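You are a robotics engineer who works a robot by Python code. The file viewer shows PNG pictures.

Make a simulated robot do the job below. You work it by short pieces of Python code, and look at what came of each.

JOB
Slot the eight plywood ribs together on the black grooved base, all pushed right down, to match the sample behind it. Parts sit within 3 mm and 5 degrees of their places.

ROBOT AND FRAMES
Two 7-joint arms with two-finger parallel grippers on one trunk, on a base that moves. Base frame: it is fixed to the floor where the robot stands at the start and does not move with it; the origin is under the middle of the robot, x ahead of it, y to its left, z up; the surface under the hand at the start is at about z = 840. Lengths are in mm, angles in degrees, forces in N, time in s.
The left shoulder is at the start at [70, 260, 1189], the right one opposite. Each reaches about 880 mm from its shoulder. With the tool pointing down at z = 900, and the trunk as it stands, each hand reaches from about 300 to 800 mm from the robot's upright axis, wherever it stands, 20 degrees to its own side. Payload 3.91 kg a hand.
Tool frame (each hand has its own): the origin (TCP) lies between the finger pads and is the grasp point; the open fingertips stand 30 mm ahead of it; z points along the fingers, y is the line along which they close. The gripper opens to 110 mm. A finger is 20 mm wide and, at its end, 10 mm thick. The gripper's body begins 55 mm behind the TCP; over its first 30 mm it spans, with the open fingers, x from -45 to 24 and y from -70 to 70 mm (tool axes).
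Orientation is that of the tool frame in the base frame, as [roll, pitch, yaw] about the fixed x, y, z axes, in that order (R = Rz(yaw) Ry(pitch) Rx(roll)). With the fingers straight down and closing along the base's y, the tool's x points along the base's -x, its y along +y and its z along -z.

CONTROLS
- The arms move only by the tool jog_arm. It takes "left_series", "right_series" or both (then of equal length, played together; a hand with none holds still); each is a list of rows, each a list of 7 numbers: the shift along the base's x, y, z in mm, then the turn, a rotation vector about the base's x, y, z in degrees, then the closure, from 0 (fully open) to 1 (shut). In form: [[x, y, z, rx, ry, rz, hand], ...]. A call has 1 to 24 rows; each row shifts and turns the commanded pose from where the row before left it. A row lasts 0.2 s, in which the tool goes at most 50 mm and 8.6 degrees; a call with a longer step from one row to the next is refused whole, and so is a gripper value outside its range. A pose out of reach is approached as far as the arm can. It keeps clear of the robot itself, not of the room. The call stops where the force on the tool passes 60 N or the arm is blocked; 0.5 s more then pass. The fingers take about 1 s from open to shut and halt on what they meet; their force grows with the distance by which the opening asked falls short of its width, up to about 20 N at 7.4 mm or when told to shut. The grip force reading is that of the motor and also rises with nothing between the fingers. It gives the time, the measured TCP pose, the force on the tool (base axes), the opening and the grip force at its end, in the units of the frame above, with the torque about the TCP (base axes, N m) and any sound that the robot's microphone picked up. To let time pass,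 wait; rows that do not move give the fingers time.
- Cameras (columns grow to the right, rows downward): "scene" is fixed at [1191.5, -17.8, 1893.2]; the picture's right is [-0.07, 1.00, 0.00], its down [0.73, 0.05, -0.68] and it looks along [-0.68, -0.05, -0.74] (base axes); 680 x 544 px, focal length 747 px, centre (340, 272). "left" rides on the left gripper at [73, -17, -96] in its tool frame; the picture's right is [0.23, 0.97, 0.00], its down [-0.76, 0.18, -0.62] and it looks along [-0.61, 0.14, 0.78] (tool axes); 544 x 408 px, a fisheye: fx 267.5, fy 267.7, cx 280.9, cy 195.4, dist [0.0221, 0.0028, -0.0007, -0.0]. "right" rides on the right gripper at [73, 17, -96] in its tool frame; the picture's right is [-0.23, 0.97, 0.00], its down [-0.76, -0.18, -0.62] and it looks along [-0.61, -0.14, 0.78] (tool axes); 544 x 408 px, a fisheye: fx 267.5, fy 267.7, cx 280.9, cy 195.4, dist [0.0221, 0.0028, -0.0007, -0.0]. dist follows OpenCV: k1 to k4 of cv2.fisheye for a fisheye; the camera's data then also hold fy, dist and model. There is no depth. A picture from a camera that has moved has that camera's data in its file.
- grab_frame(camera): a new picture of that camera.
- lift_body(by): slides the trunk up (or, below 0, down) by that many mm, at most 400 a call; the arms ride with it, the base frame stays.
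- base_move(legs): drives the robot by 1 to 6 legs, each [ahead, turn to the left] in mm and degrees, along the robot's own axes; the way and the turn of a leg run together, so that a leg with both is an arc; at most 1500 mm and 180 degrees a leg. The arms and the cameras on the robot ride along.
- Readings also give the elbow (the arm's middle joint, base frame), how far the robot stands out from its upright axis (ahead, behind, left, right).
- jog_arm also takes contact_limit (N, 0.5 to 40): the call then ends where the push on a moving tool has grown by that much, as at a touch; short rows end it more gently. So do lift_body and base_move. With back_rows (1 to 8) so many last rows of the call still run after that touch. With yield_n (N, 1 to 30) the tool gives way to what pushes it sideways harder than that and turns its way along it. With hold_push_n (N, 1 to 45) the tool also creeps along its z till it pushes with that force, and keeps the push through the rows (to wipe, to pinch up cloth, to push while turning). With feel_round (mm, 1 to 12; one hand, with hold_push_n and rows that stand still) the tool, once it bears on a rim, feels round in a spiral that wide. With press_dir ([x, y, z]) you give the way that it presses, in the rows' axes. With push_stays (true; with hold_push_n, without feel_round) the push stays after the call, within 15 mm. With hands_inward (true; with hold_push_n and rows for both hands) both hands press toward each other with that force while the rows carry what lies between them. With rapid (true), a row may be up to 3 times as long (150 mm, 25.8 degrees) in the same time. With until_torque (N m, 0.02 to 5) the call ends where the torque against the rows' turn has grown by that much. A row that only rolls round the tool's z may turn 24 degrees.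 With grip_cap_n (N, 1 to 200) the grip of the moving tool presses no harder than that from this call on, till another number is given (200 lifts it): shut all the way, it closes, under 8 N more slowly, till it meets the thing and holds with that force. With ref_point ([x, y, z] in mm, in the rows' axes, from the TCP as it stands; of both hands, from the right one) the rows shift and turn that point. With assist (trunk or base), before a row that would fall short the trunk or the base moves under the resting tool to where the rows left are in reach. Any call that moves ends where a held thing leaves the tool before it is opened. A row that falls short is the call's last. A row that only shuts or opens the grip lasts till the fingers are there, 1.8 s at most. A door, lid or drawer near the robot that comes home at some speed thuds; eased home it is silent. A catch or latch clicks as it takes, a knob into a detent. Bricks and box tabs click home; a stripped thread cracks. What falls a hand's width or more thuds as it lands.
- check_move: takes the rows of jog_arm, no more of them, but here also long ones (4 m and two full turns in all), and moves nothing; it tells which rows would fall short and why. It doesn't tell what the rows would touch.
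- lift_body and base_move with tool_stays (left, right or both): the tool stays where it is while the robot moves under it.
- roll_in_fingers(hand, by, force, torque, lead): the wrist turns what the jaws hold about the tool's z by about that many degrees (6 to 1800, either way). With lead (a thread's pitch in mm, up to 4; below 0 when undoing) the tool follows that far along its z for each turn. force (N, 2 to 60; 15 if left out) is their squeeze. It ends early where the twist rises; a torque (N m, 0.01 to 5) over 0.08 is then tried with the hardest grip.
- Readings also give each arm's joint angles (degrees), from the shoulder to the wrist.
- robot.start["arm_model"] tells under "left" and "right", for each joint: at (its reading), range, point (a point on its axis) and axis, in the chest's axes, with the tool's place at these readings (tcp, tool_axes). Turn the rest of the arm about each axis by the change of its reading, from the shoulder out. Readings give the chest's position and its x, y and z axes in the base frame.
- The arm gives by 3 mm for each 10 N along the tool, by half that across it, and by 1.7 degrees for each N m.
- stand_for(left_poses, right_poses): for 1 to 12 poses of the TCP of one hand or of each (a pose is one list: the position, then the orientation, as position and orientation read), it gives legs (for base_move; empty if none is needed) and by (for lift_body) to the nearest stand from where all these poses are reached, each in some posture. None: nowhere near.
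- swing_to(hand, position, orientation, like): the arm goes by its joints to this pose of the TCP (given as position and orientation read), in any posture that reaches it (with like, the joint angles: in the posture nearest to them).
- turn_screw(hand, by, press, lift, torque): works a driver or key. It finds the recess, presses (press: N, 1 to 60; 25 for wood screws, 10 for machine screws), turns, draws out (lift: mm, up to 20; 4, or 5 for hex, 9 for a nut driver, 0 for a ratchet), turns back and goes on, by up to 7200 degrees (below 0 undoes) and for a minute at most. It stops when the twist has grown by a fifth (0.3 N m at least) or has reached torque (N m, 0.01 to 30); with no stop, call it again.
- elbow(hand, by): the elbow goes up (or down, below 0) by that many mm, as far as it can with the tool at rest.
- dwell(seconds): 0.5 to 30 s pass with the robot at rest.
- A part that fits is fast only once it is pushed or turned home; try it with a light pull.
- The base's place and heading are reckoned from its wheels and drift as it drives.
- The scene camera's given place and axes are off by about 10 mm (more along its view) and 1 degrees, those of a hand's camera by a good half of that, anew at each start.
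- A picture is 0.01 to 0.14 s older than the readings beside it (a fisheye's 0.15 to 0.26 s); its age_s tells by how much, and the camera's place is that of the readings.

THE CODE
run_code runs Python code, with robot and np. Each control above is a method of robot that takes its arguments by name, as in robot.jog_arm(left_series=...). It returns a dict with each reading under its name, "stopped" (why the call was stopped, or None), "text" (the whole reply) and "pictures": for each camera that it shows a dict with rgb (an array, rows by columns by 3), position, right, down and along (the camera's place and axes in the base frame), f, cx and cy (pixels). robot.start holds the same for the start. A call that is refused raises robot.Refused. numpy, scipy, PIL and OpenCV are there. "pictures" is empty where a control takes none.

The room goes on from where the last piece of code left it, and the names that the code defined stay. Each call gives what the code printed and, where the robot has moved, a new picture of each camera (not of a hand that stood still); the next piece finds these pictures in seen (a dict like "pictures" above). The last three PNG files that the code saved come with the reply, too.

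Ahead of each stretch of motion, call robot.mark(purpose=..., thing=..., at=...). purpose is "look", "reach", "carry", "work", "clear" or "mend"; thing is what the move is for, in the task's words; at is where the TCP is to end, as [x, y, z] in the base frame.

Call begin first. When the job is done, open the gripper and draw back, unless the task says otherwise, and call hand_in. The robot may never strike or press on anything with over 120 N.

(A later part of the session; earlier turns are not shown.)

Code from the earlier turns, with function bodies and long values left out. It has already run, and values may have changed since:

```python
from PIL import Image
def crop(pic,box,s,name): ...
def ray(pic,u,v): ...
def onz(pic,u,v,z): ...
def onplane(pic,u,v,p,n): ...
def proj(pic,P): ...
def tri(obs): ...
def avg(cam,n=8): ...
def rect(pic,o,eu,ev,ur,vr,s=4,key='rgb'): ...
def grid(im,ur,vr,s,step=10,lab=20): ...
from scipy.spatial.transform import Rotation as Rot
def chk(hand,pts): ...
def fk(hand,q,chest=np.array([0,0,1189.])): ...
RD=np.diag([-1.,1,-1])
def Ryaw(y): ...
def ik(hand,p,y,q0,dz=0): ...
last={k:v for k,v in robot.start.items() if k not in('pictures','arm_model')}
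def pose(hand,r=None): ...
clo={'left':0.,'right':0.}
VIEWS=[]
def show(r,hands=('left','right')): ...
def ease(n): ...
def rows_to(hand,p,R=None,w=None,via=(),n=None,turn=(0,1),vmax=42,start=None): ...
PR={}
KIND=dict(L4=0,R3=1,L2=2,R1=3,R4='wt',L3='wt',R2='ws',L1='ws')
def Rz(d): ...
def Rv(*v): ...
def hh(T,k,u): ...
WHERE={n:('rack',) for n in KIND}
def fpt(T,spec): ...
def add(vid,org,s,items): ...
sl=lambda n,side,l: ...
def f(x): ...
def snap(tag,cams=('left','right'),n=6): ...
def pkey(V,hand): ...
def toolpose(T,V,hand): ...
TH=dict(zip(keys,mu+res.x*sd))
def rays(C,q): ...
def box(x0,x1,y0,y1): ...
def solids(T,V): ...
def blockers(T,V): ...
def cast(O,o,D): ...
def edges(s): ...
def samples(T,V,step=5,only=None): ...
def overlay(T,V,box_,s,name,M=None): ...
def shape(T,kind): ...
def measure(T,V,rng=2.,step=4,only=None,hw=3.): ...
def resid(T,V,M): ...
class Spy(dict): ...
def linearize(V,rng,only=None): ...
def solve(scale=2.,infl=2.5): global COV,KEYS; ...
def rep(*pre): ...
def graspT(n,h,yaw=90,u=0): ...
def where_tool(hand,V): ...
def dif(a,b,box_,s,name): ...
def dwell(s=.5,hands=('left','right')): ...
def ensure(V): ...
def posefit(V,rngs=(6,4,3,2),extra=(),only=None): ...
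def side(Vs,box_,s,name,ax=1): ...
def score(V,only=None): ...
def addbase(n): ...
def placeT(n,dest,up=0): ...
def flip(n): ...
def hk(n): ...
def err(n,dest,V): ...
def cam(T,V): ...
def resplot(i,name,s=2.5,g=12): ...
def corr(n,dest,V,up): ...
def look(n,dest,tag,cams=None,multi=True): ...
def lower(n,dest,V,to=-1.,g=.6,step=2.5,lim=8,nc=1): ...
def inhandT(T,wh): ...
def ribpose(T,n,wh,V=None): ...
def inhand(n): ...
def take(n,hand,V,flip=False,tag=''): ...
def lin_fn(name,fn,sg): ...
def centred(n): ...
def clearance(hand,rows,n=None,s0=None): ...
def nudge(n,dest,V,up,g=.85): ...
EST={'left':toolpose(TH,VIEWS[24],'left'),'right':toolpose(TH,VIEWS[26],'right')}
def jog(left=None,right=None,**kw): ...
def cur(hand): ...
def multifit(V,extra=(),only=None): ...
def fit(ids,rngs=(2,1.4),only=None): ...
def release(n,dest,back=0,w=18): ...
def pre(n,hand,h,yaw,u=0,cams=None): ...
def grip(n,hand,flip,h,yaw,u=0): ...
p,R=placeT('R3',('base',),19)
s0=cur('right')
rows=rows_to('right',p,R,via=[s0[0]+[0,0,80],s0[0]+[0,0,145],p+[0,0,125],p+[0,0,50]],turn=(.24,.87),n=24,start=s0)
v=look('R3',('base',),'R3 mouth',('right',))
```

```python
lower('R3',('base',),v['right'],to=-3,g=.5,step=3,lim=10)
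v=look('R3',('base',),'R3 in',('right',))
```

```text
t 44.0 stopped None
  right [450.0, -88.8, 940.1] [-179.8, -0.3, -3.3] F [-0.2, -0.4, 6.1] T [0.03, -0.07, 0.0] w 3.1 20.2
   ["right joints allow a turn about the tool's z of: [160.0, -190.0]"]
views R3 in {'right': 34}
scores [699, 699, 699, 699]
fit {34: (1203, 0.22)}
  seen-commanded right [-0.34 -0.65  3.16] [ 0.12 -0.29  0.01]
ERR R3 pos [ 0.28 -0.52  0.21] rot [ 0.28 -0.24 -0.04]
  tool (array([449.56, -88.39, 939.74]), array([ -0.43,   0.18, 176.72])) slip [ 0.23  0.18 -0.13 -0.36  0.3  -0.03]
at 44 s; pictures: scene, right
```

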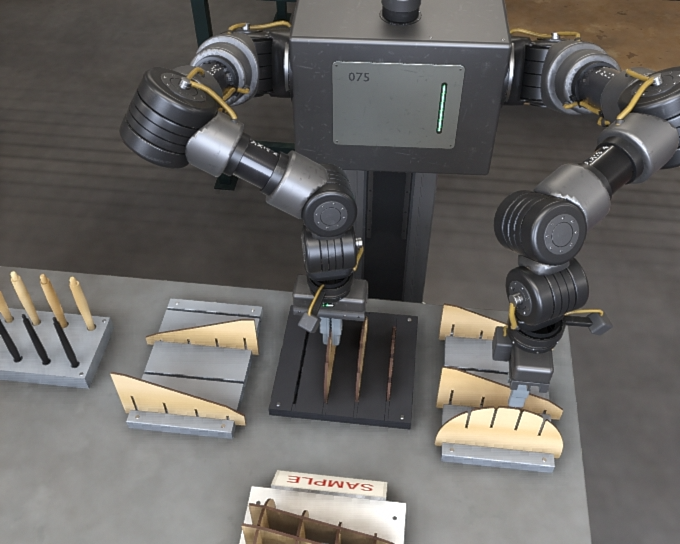

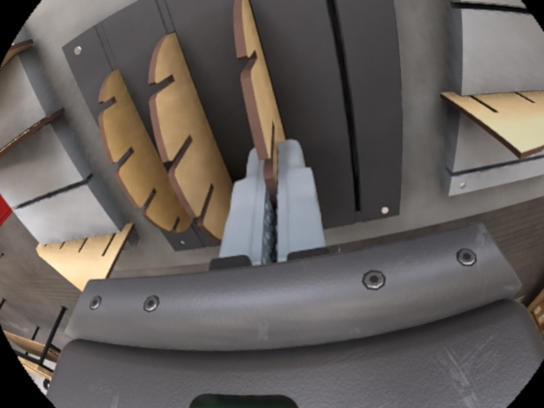

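```python
release('R3',('base',),back=1.5)
s0=cur('right');pr,Rr=graspT('R4',70,90);prh=pr+[0,0,95]
r_=rows_to('right',prh,Rr,26,via=[s0[0]+[0,0,45],s0[0]+[0,0,95]],turn=(.17,1),n=19,start=s0)
pl,Rl=graspT('L4',112,270)
l=[[0,0,0,0,0,0,clo['left']]]*12+rows_to('left',pl,Rl,22,n=7,start=cur('left'))
clearance('right',r_);clearance('left',l);print(robot.check_move(left_series=l,right_series=r_)['text'])
sm=lambda rows:[*np.array(rows)[:,:6].sum(0).tolist(),rows[-1][6]]
tg=ribpose(TH,'L4',('base',))[0]+[0,0,112];z=[0,0,0,0,0,0,.8]
print(robot.check_move(left_series=[sm(l),[0,0,135,0,0,0,1],[*(tg-pl).tolist(),0,0,-90,1],[0,0,-135,0,0,0,1]],right_series=[sm(r_),z,z,z])['text'])
```

```text
t 44.9 stopped None
  right [450.0, -88.8, 938.8] [-179.8, -0.2, -3.3] F [0.0, 0.3, -0.8] T [0.0, -0.02, 0.02] w 17.9 0.1
   ["right joints allow a turn about the tool's z of: [160.0, -190.0]"]
clearance [6, 6, 6, 7, 13, 29, 41, 46, 56, 68, 67, 69, 76, 78, 69, 61, 56, 52, 49]
clearance [39, 39, 39, 39, 39, 39, 39, 39, 39, 39, 39, 39, 32, 22, 11, 8, 8, 8, 8]
every row is in reach
left hand would fall short: row 3 (row 3: the arm would meet the robot's body; short by 27.0 mm and 7.0 degrees; no clear posture reaches the last pose from here; it does with the base 200.0 mm ahead and 0.0 to the left and the trunk moved by -300.0; with assist the robot looks for a place from which the rows are in reach)
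at 45 s; pictures: scene, right
```

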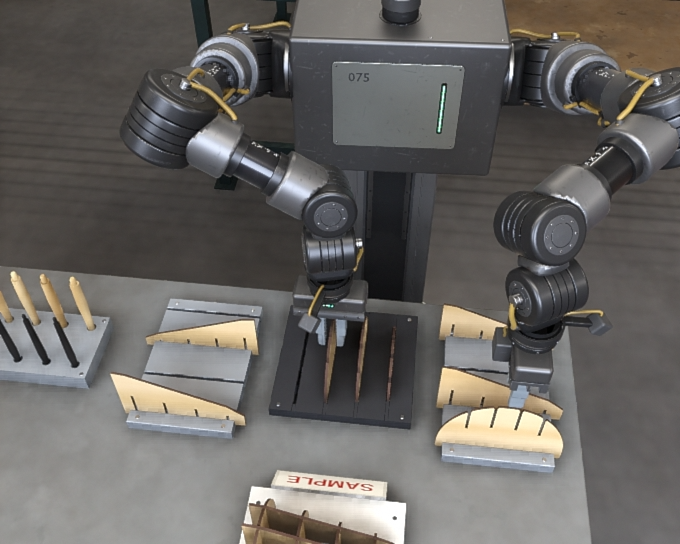

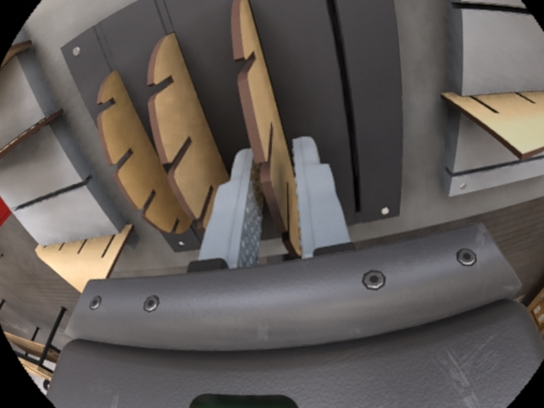

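```python
robot.mark(purpose='reach',thing='largest round rib (left hand); tall wedge rib (right hand)',at=pl.round(1).tolist())
still=lambda rows,k=1:rows+[[0,0,0,0,0,0,rows[-1][6]]]*k
jog(still(l),still(r_))
v=pre('L4','left',112,270,cams=('left','right','scene'));rep('R3.base')
p0=cur('left')[0]
for h in(0,40,80,115,135):
    print(h,robot.check_move(left_series=[[0,0,125,0,0,0,1],[*(tg-p0+[0,45,0]).tolist(),0,0,-90,1],[0,-45,h-125,0,0,0,1]])['text'][:150])
```

```text
t 49.6 stopped None
  left [599.0, 178.0, 959.5] [-179.9, -0.1, 87.0] F [-0.2, 0.5, 0.1] T [0.01, 0.01, -0.03] w 21.2 0.0
  right [571.6, -321.2, 1010.6] [-180.0, 0.2, -93.2] F [0.6, 0.0, -0.4] T [-0.01, 0.0, 0.02] w 24.3 0.2
   ["left joints allow a turn about the tool's z of: [240.0, -110.0]", "right joints allow a turn about the tool's z of: [120.0, -230.0]"]
views L4 pre {'left': 35, 'right': 36, 'scene': 37}
scores [440, 440, 440, 440]
scores [388, 388, 388, 388]
fit {35: (762, 0.24), 36: (647, 0.16), 37: (1044, 0.19)}
  seen-commanded left [-0.17 -0.85  1.13] [0.13 0.14 0.15]
  seen-commanded right [-0.83 -0.08 -0.83] [0.39 0.08 0.71]
off [-0.15 -0.72  1.21] [0.13 0.14 0.16]
R3.base.u -0.10±0.37; R3.base.n 0.05±0.25; R3.base.z 0.61±0.49; R3.base.yaw -0.03±0.12; R3.base.lean 0.32±0.20; R3.base.pitch -0.02±0.39
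0 every row is in reach
40 every row is in reach
80 every row is in reach
115 left hand would fall short: row 3 (row 3: the arm would meet the robot's body; short by 18.0 mm and 0.0 degrees; another posture of the arm reaches th
135 left hand would fall short: row 3 (row 3: the arm would meet the robot's body; short by 21.0 mm and 0.0 degrees; another posture of the arm reaches th
at 50 s; pictures: scene, right, left
```

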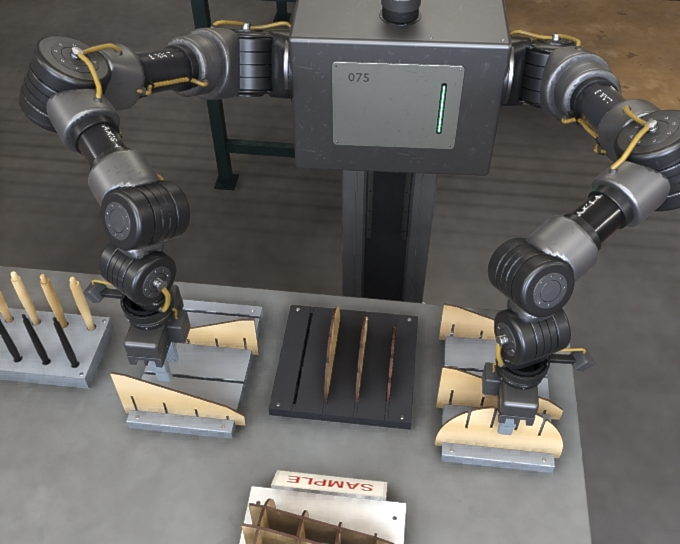

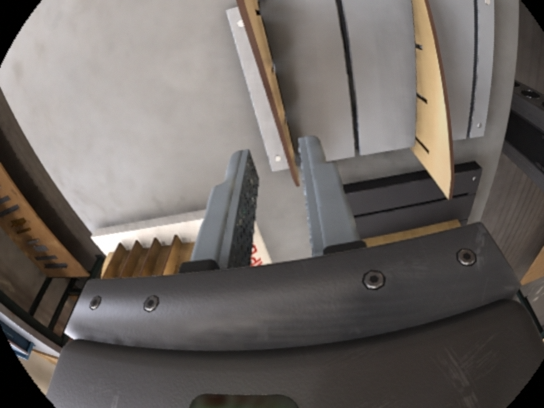

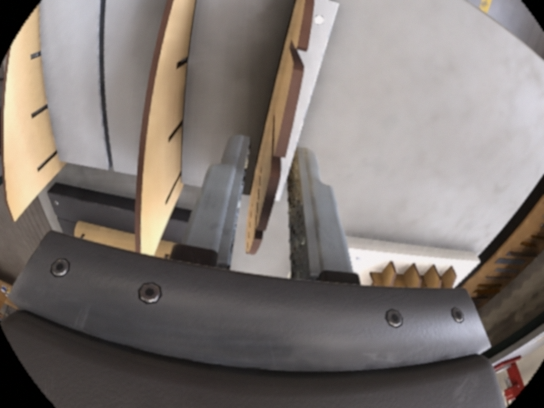

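```python
v=grip('L4','left',False,112,270)
p,R=placeT('L4',('base',),20);print(p,Rot.from_matrix(R@RD).as_euler('xyz',degrees=True))
s0=cur('left')
rows=rows_to('left',p,R,via=[s0[0]+[0,0,70],s0[0]+[0,0,140],p+[20,90,112],p+[5,27,108],p+[0,16,60],p+[0,0,18]],turn=(.18,.8),n=24,start=s0)
clearance('left',rows,'L4');print(robot.check_move(left_series=rows)['text'],np.abs(np.array(rows)).max(0));print((np.cumsum(np.array(rows),0)[-10:,:3]+s0[0]-p).round(1))
```

```text
t 50.2 stopped None
  left [599.1, 177.9, 959.5] [-179.9, -0.1, 87.0] F [0.4, -0.2, 0.2] T [0.01, 0.04, 0.0] w 3.6 20.4
   ["left joints allow a turn about the tool's z of: [240.0, -110.0]"]
views L4 shut {'left': 38}
scores [349, 349, 349, 211]
fit {38: (644, 0.32)}
  seen-commanded left [-0.04 -0.49 -0.87] [-0.13 -0.09  0.03]
in hand [  1.2   -0.11 112.28] [0.09 0.   0.32]
[ 445.2  -137.29  978.87] [  0.09  -0.   177.09]
clearance [54, 55, 58, 65, 65, 65, 50, 37, 29, 27, 27, 29, 38, 48, 42, 31, 23, 19, 21, 27, 33, 36, 34, 33]
every row is in reach [15.95 27.1  23.4   0.01  0.01  8.26  1.  ]
[[ 29.6  99.8 112.1]
 [ 17.6  73.5 110.8]
 [  9.8  47.4 108.4]
 [  4.3  26.6  95.8]
 [  1.6  19.1  74. ]
 [  0.3  13.2  53.9]
 [  0.    7.1  36.6]
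 [  0.    2.2  21.9]
 [  0.    0.    9.5]
 [  0.    0.    0. ]]
at 50 s; pictures: scene, left
```

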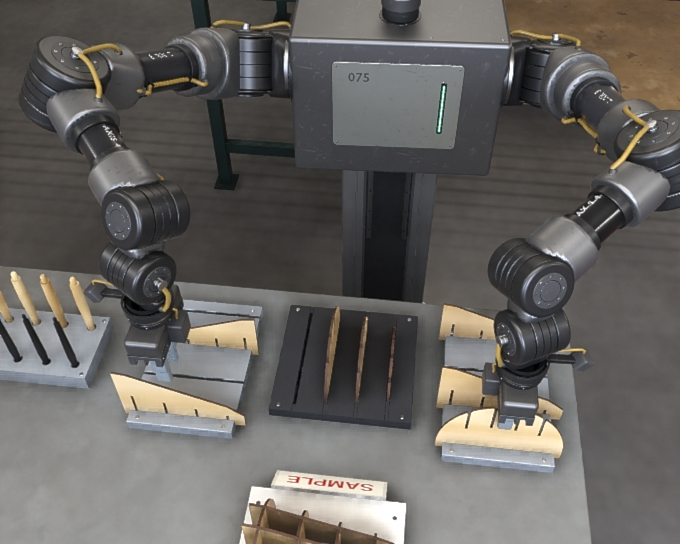

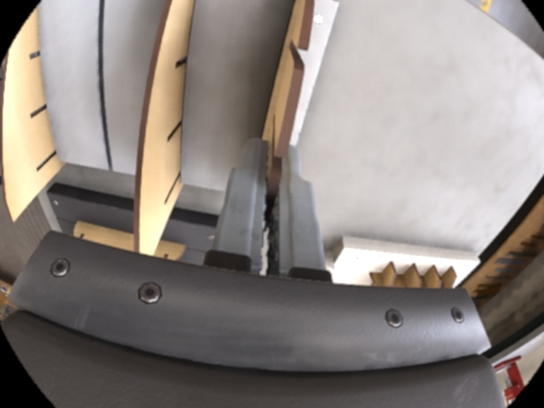

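```python
robot.mark(purpose='carry',thing='largest round plywood rib to the longest groove',at=(p-[0,0,20]).round(1).tolist())
jog(left=rows);dwell(.5,('left',))
v=look('L4',('base',),'L4 hover',('left','right','scene'));rep('R3.base','R1.base','L2.base');print(last['left_joint angles'])
overlay(TH,v['left'],(0,0,544,290),2.5,'a.png');overlay(TH,v['right'],(320,130,500,260),6,'b.png');crop(v['right'],(320,130,500,260),6,'c.png')
```

```text
t 55.5 stopped None
  left [446.4, -137.2, 978.8] [179.7, 0.1, -2.9] F [-0.3, 0.4, -1.4] T [-0.01, 0.0, -0.02] w 3.7 19.6
   ["left joints allow a turn about the tool's z of: [0.0, -170.0]"]
t 56.0 stopped None
  left [446.4, -137.1, 978.9] [179.7, 0.1, -2.8] F [0.0, 0.2, -0.2] T [0.02, -0.01, -0.01] w 3.7 20.1
  mean F [[0.01, 0.16, -1.08]]
views L4 hover {'left': 39, 'right': 40, 'scene': 41}
scores [718, 717, 719, 718]
scores [388, 388, 388, 388]
fit {39: (1233, 0.21), 40: (645, 0.16), 41: (1189, 0.2)}
  seen-commanded left [ 0.49  0.39 -0.77] [-0.18  0.26  0.01]
  seen-commanded right [ 0.72 -2.1  -0.78] [ 0.01 -0.03 -0.51]
ERR L4 pos [-0.5  -0.32 19.55] rot [-0.32  0.32  0.14]
  tool (array([ 445.69, -136.89,  978.09]), array([  0.28,  -0.25, 177.1 ])) slip [-0.21  0.11 -0.33 -0.14 -0.07 -0.13]
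L2.base.u -0.05±0.07; L2.base.n -0.19±0.06; L2.base.z 0.82±0.16; L2.base.yaw -0.06±0.02; L2.base.lean 0.04±0.05; L2.base.pitch 0.06±0.06; R1.base.u 0.54±0.08; R1.base.n 0.20±0.13; R1.base.z 0.44±0.17; R1.base.yaw -0.08±0.06; R1.base.lean -0.21±0.16; R1.base.pitch 0.10±0.09; R3.base.u 0.07±0.21; R3.base.n -0.17±0.17; R3.base.z 1.03±0.25; R3.base.yaw -0.06±0.05; R3.base.lean 0.03±0.11; R3.base.pitch 0.03±0.15
[115.1, -22.2, -113.4, 79.8, -60.3, 28.4, 12.0]
at 56 s; pictures: scene, left, a.png, b.png, c.png
```

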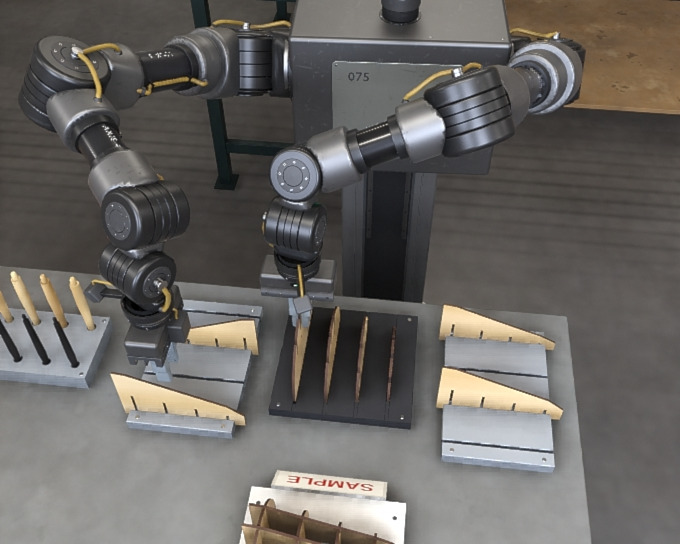

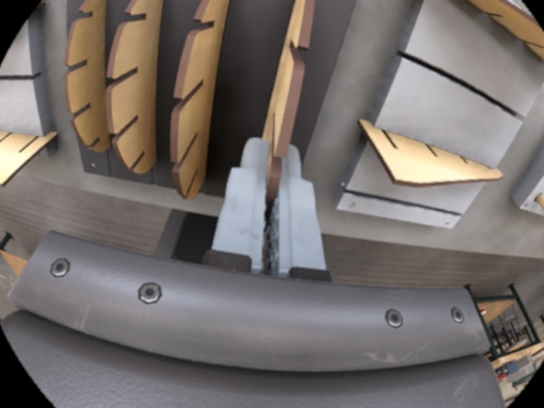

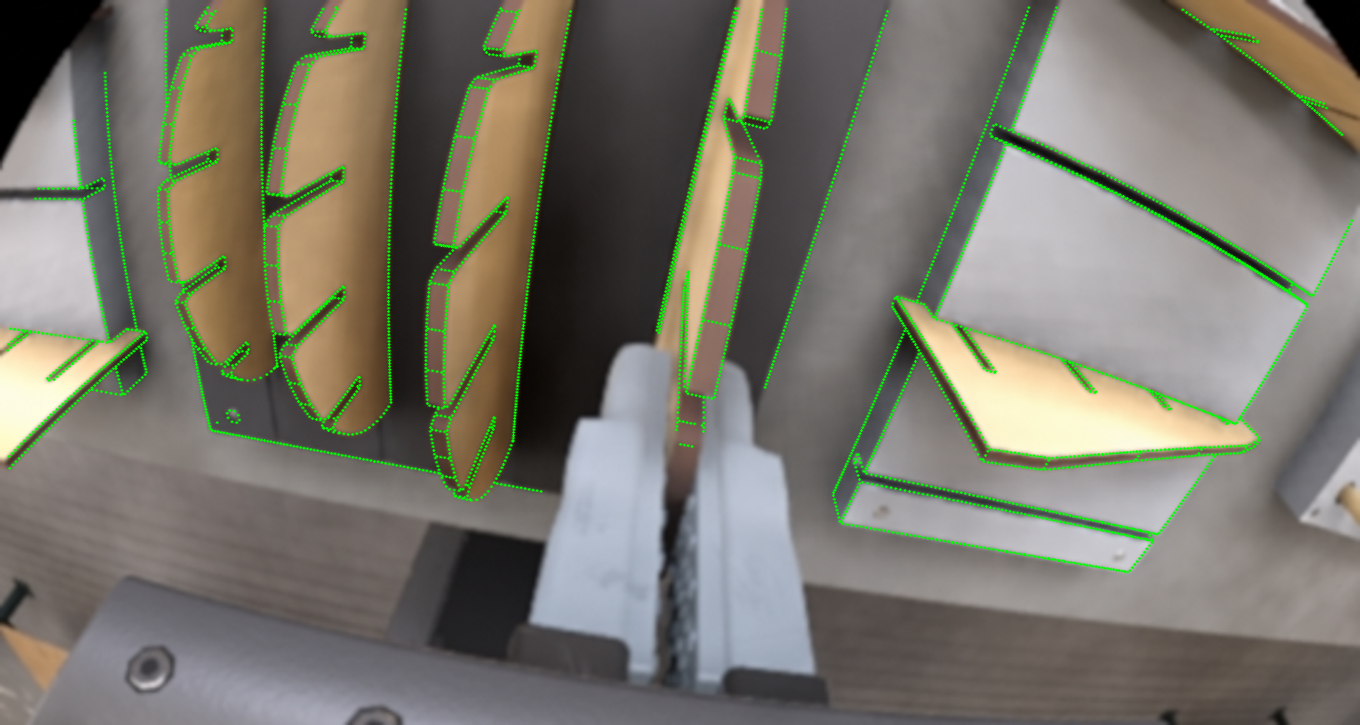

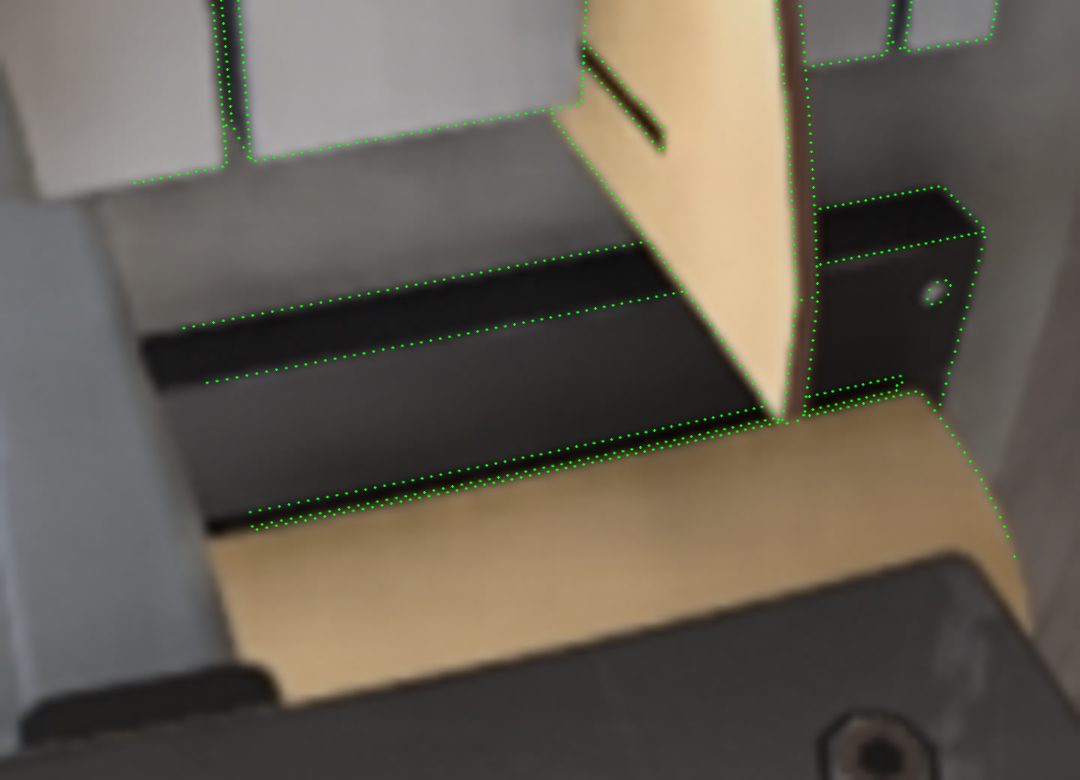

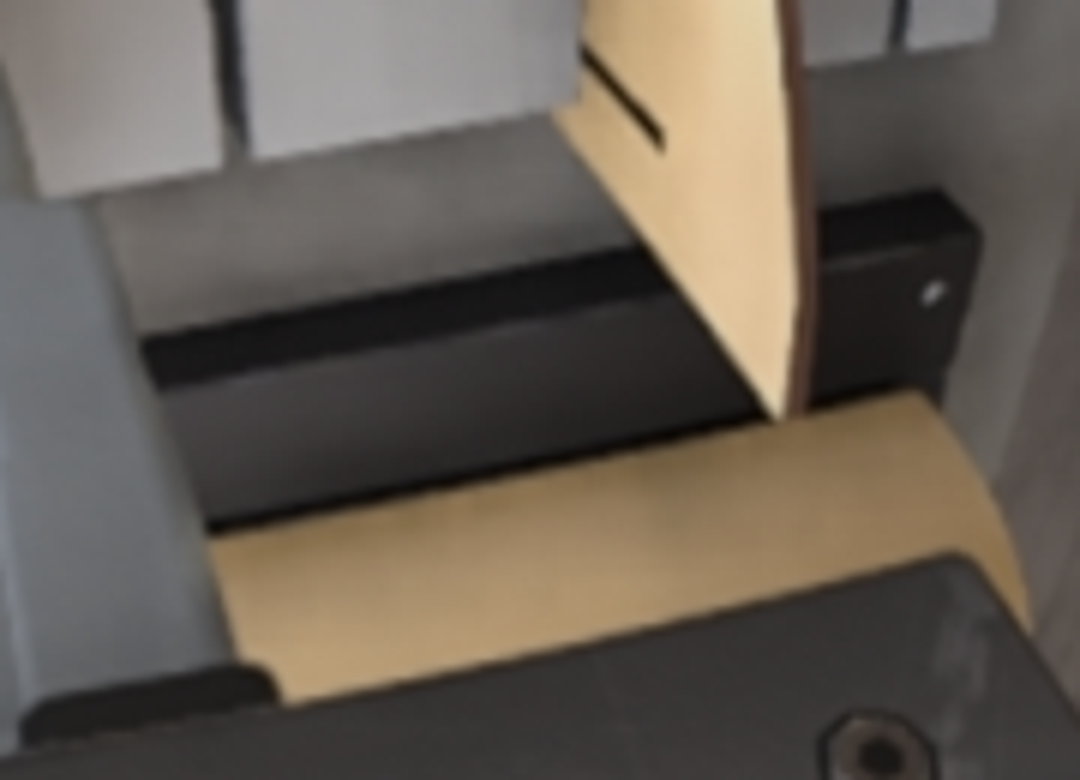

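```python
TH['L4.base.u']=.15;TH['L4.base.n']=-.1
print(robot.check_move(left_series=[[.8,.2,-24,.2,-.2,-.1,1]])['text'])
lower('L4',('base',),v['left'],to=-4,g=.8,step=2.7,lim=10)
v=look('L4',('base',),'L4 in',('left',))
```

```text
every row is in reach
t 58.1 stopped None
  left [445.9, -137.6, 960.3] [179.9, -0.3, -3.2] F [3.3, -1.6, 8.6] T [-0.04, 0.11, 0.06] w 3.7 19.9
   ["left joints allow a turn about the tool's z of: [10.0, -170.0]"]
views L4 in {'left': 42}
scores [706, 716, 716, 716]
fit {42: (1213, 0.22)}
  seen-commanded left [-0.19 -0.01  4.66] [ 0.16 -0.05 -0.23]
ERR L4 pos [-0.14  0.25  0.62] rot [ 0.14  0.02 -0.18]
  tool (array([ 445.5 , -137.23,  959.21]), array([ -0.14,   0.04, 176.76])) slip [-0.22  0.11 -0.35 -0.12 -0.06 -0.14]
at 58 s; pictures: scene, left
```

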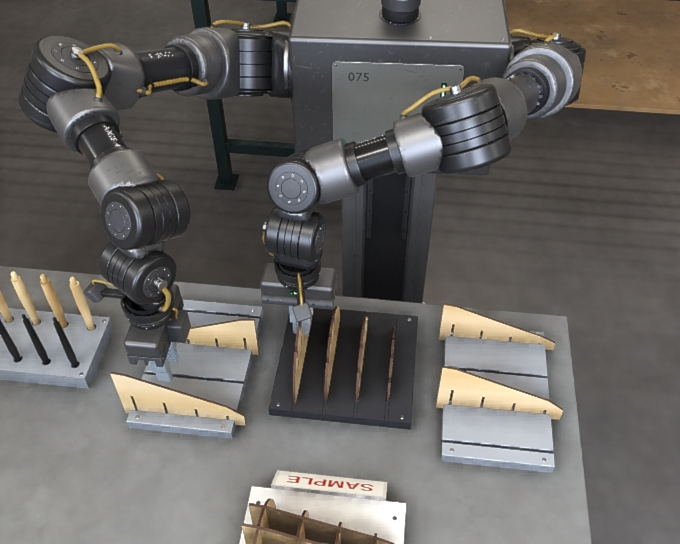

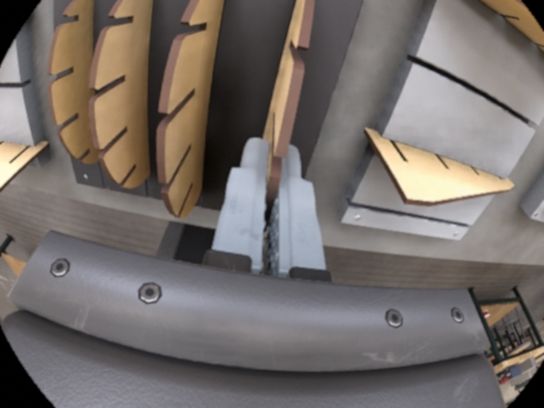

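```python
release('L4',('base',),back=2.5)
s0=cur('left');pl,Rl=graspT('L3',70,270);plh=pl+[0,0,95]
l=rows_to('left',plh,Rl,26,via=[s0[0]+[0,0,40],s0[0]+[0,0,68],s0[0]+[10,50,76],plh+[-15,-70,22]],turn=(.17,1),n=19,start=s0)
pr,Rr=graspT('R4',70,90)
r_=[[0,0,0,0,0,0,clo['right']]]*12+rows_to('right',pr,Rr,22,n=7,start=cur('right'))
clearance('left',l);clearance('right',r_);c=robot.check_move(left_series=l,right_series=r_)['text'];print(c);print(np.cumsum(np.array(l),0)[:6,:6].round(1))
```

```text
t 58.8 stopped None
  left [444.7, -136.3, 959.6] [179.9, -0.3, -3.2] F [0.3, -0.6, -0.5] T [0.0, 0.0, 0.03] w 18.6 0.1
   ["left joints allow a turn about the tool's z of: [10.0, -170.0]"]
clearance [7, 7, 7, 7, 18, 28, 37, 52, 57, 74, 65, 51, 43, 41, 41, 42, 45, 46, 48]
clearance [47, 47, 47, 47, 47, 47, 47, 47, 47, 47, 47, 47, 40, 28, 15, 9, 9, 9, 9]
every row is in reach
[[ 0.   0.   9.1 -0.  -0.   0. ]
 [ 0.   0.  21.6 -0.  -0.   0. ]
 [ 0.   0.  37.5 -0.  -0.   0. ]
 [ 0.   0.2 56.4 -0.  -0.   0. ]
 [ 3.1 15.5 69.9 -0.  -0.   2.9]
 [ 8.2 38.8 73.5 -0.  -0.   9.5]]
at 59 s; pictures: scene, left
```

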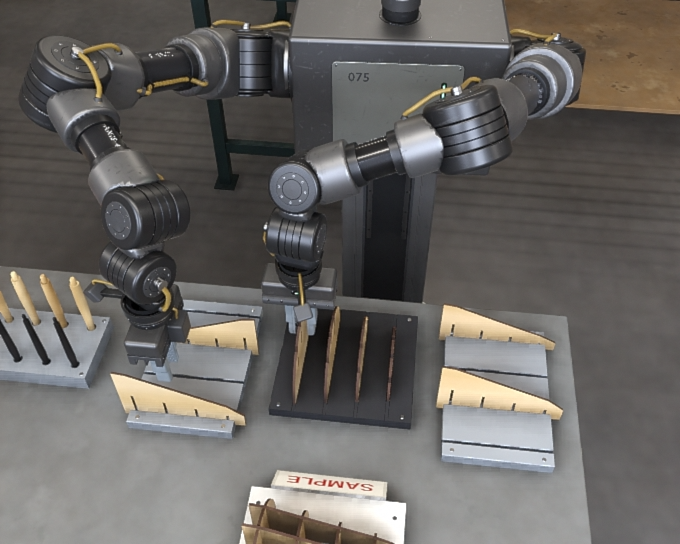

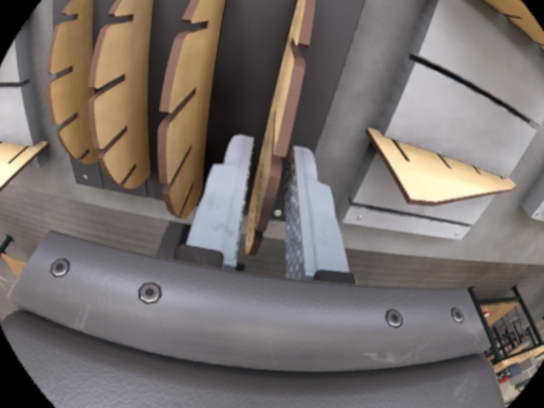

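```python
robot.mark(purpose='reach',thing='tall wedge ribs in the racks',at=pr.round(1).tolist())
jog(still(l),still(r_))
v=pre('R4','right',70,90,cams=('left','right','scene'));rep('L4.base','R3.base','L2.base','R1.base')
DEST=dict(L4=('base',),R3=('base',),L2=('base',),R1=('base',),L1=('base',0),L3=('base',1),R4=('base',2),R2=('base',3))
Cs=cam(TH,VIEWS[2])
for z in(860,865): print([onz(Cs,220+a/5,455+b/5,z) for a,b in((158,156),(931,239),(190,238),(874,315))])
a,b=onz(Cs,220+158/5,455+156/5,TH['B.z']),onz(Cs,220+931/5,455+239/5,TH['B.z'])
c=(a+b)/2+Rz(TH['B.yaw'])@[110,0,0];print(c)
TS=dict(TH);TS['B.x'],TS['B.y']=c[:2]
ims=[]
for i,bx,s in((2,(220,454,440,544),5),(v['left']['id'],(300,150,520,290),5),(36,(70,170,290,280),5)):
    V=dict(VIEWS[i]);V['where']=DEST;overlay(TS,V,bx,s,'t.png');ims.append(np.array(Image.open('t.png')))
import os;os.remove('t.png');Image.fromarray(np.vstack(ims)).save('a.png')
```

```text
t 63.6 stopped None
  left [530.2, 183.9, 1011.8] [180.0, -0.3, 86.7] F [0.3, 0.0, 0.3] T [0.0, -0.03, -0.04] w 24.5 0.0
  right [573.5, -318.4, 918.2] [179.9, -0.3, -93.6] F [-0.7, -0.1, -0.1] T [0.0, 0.01, 0.02] w 21.8 0.0
   ["left joints allow a turn about the tool's z of: [250.0, -100.0]", "right joints allow a turn about the tool's z of: [120.0, -230.0]"]
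views R4 pre {'left': 43, 'right': 44, 'scene': 45}
scores [392, 392, 392, 392]
scores [325, 325, 325, 294]
fit {43: (701, 0.25), 44: (575, 0.23), 45: (1052, 0.19)}
  seen-commanded left [ 0.55  0.52 -1.24] [ 0.18 -0.2  -0.02]
  seen-commanded right [ 0.7   1.57 -0.35] [-0.34  0.07 -0.25]
off [ 0.65  1.62 -0.39] [-0.34  0.07 -0.26]
L2.base.u -0.06±0.06; L2.base.n -0.19±0.06; L2.base.z 0.80±0.15; L2.base.yaw -0.06±0.02; L2.base.lean 0.04±0.05; L2.base.pitch 0.06±0.05; R1.base.u 0.54±0.07; R1.base.n 0.20±0.12; R1.base.z 0.48±0.16; R1.base.yaw -0.09±0.05; R1.base.lean -0.18±0.14; R1.base.pitch 0.11±0.08; R3.base.u 0.10±0.16; R3.base.n -0.23±0.13; R3.base.z 1.00±0.19; R3.base.yaw -0.05±0.04; R3.base.lean -0.00±0.08; R3.base.pitch -0.01±0.11; L4.base.u -0.21±0.32; L4.base.n -0.07±0.25; L4.base.z 0.65±0.48; L4.base.yaw -0.04±0.12; L4.base.lean 0.15±0.16; L4.base.pitch -0.06±0.37
[array([ 688.85, -191.39,  860.  ]), array([700.7 ,  38.51, 860.  ]), array([ 713.94, -178.3 ,  860.  ]), array([725.  ,  22.18, 860.  ])]
[array([ 691.31, -190.58,  865.  ]), array([703.11,  38.21, 865.  ]), array([ 716.28, -177.55,  865.  ]), array([727.28,  21.96, 865.  ])]
[804.84 -82.59 860.49]
at 64 s; pictures: scene, right, left, a.png
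```

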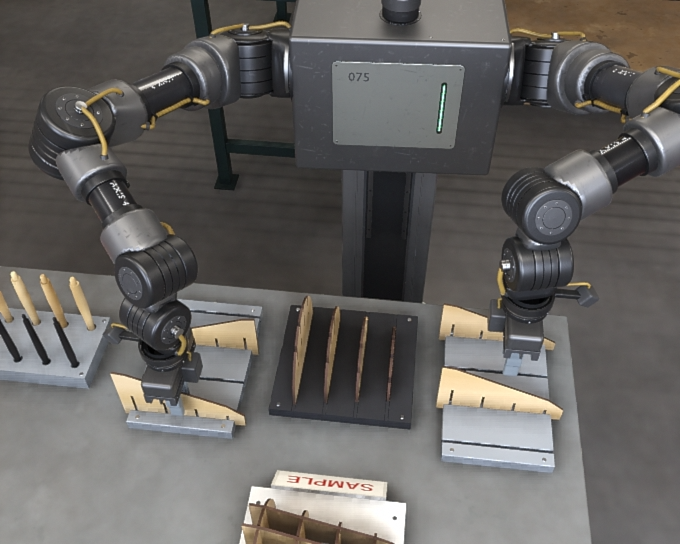

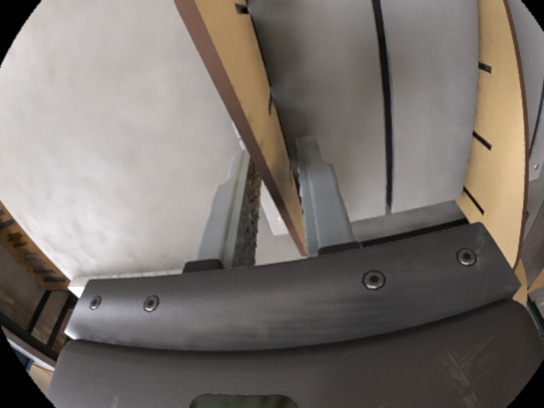

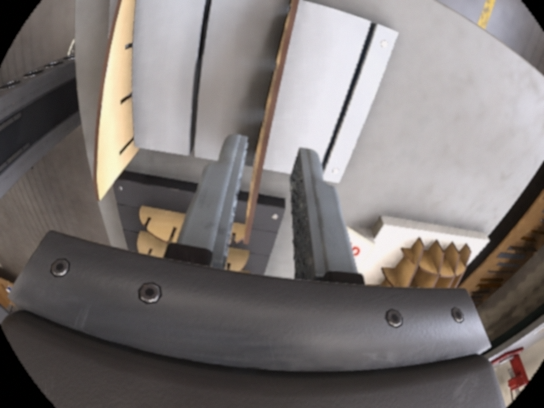

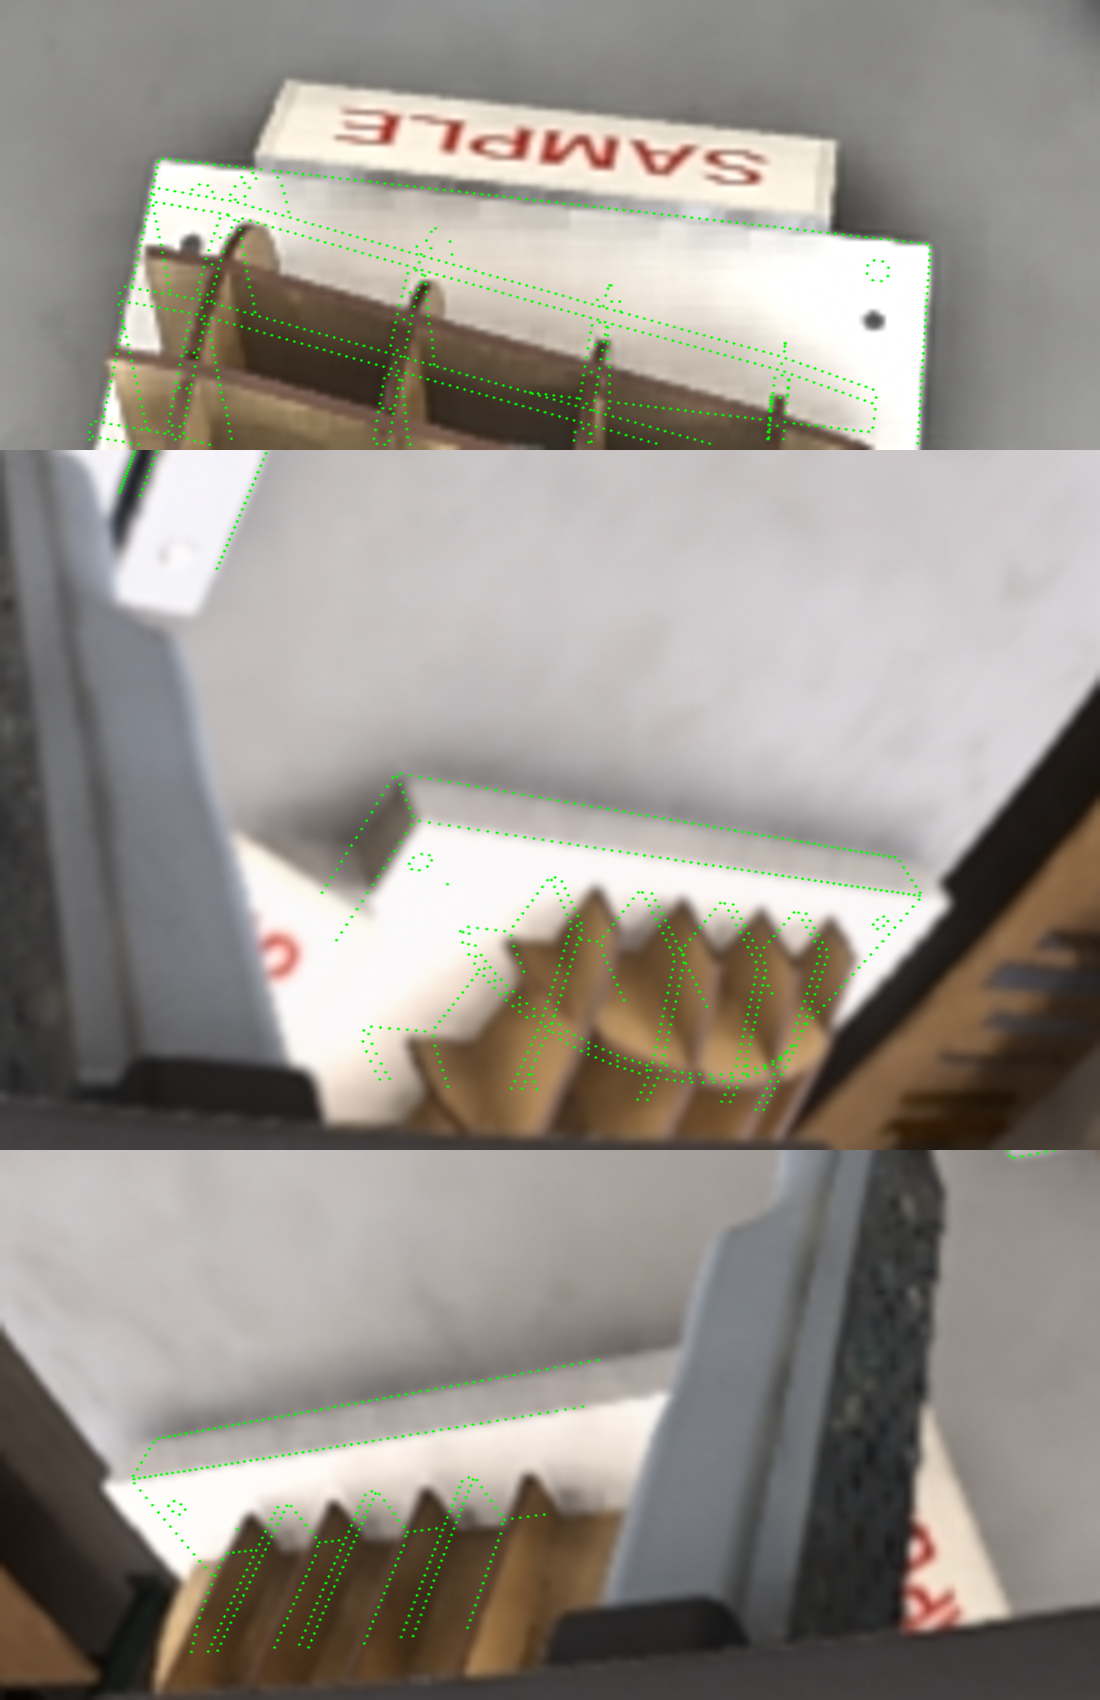

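```python
TS=dict(TH);TS['B.x'],TS['B.y']=(np.array([TH['B.x'],TH['B.y'],0])+Rz(TH['B.yaw'])@[370,0,0])[:2]
ims=[]
for i,bx,s in((2,(220,454,440,544),5),(19,(300,180,520,295),5),(7,(0,220,220,320),5)):
    V=dict(VIEWS[i]);V['where']=DEST;overlay(TS,V,bx,s,'t.png');ims.append(np.array(Image.open('t.png')))
os.remove('t.png');Image.fromarray(np.vstack(ims)).save('a.png')
overlay(TH,v['right'],(0,0,544,290),2.5,'b.png')
```

```text
at 64 s; pictures: a.png, b.png
```

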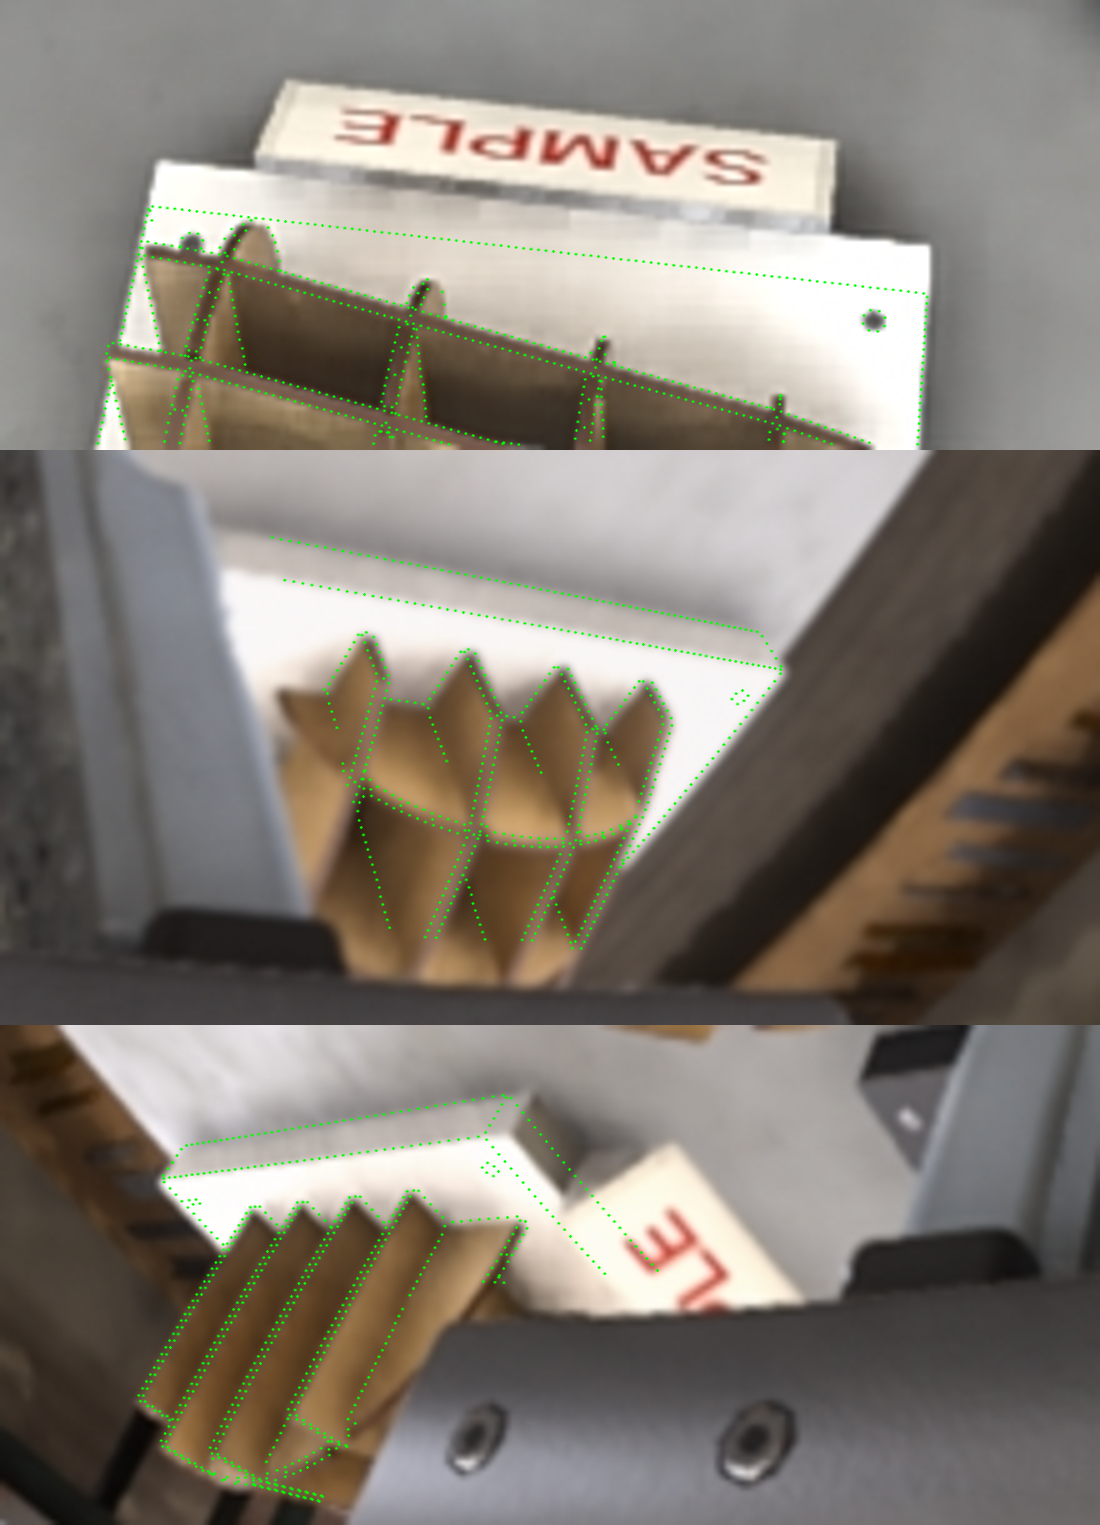

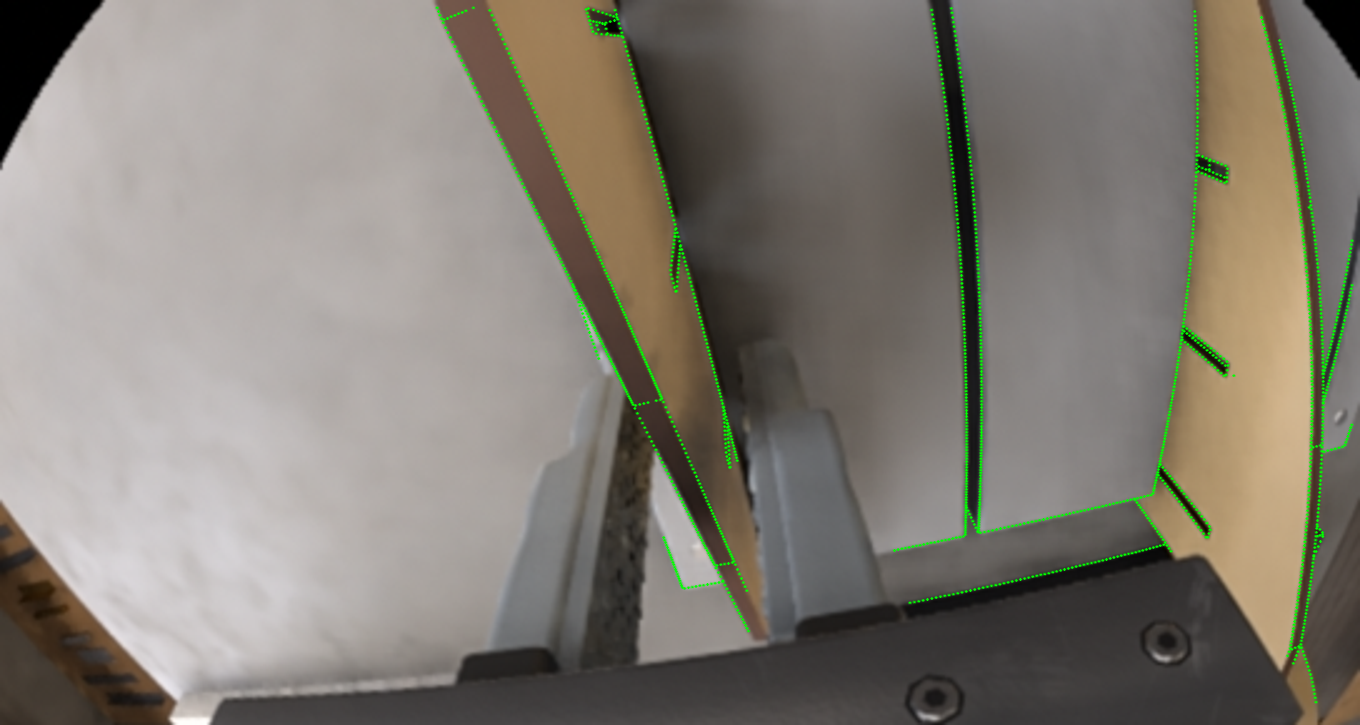

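```python
v=grip('R4','right',False,70,90)
for n in('R4','L3','L1','R2'): TH[n+'.base.z']=.8;PR[n+'.base.z']=(.8,.7)
p,R=placeT('R4',DEST['R4'],117);print(p,Rot.from_matrix(R@RD).as_euler('xyz',degrees=True))
s0=cur('right')
rows=still(rows_to('right',p,R,via=[s0[0]+[0,0,60],s0[0]+[0,0,150],p+[40,-100,22],p+[0,0,20]],turn=(.2,.9),n=17,start=s0),2)
clearance('right',rows,'R4');print(robot.check_move(right_series=rows)['text'],np.abs(np.array(rows)).max(0))
```

```text
t 64.4 stopped None
  right [572.7, -317.5, 917.7] [179.9, -0.2, -93.1] F [0.0, 1.3, 0.4] T [-0.01, 0.01, 0.03] w 3.5 20.1
   ["right joints allow a turn about the tool's z of: [120.0, -230.0]"]
views R4 shut {'right': 46}
scores [320, 320, 320, 320]
fit {46: (550, 0.22)}
  seen-commanded right [0.06 0.33 0.3 ] [-0.16  0.04  0.26]
in hand [ 1.65  0.09 69.91] [ 0.07 -0.27  0.08]
[ 468.95  -61.68 1048.19] [ 0.07  0.27 86.86]
clearance [79, 79, 80, 82, 85, 91, 84, 69, 60, 52, 45, 39, 34, 30, 26, 19, 8, 8, 8]
every row is in reach [12.64 31.11 28.74  0.    0.    0.01  1.  ]
at 64 s; pictures: scene, right
```

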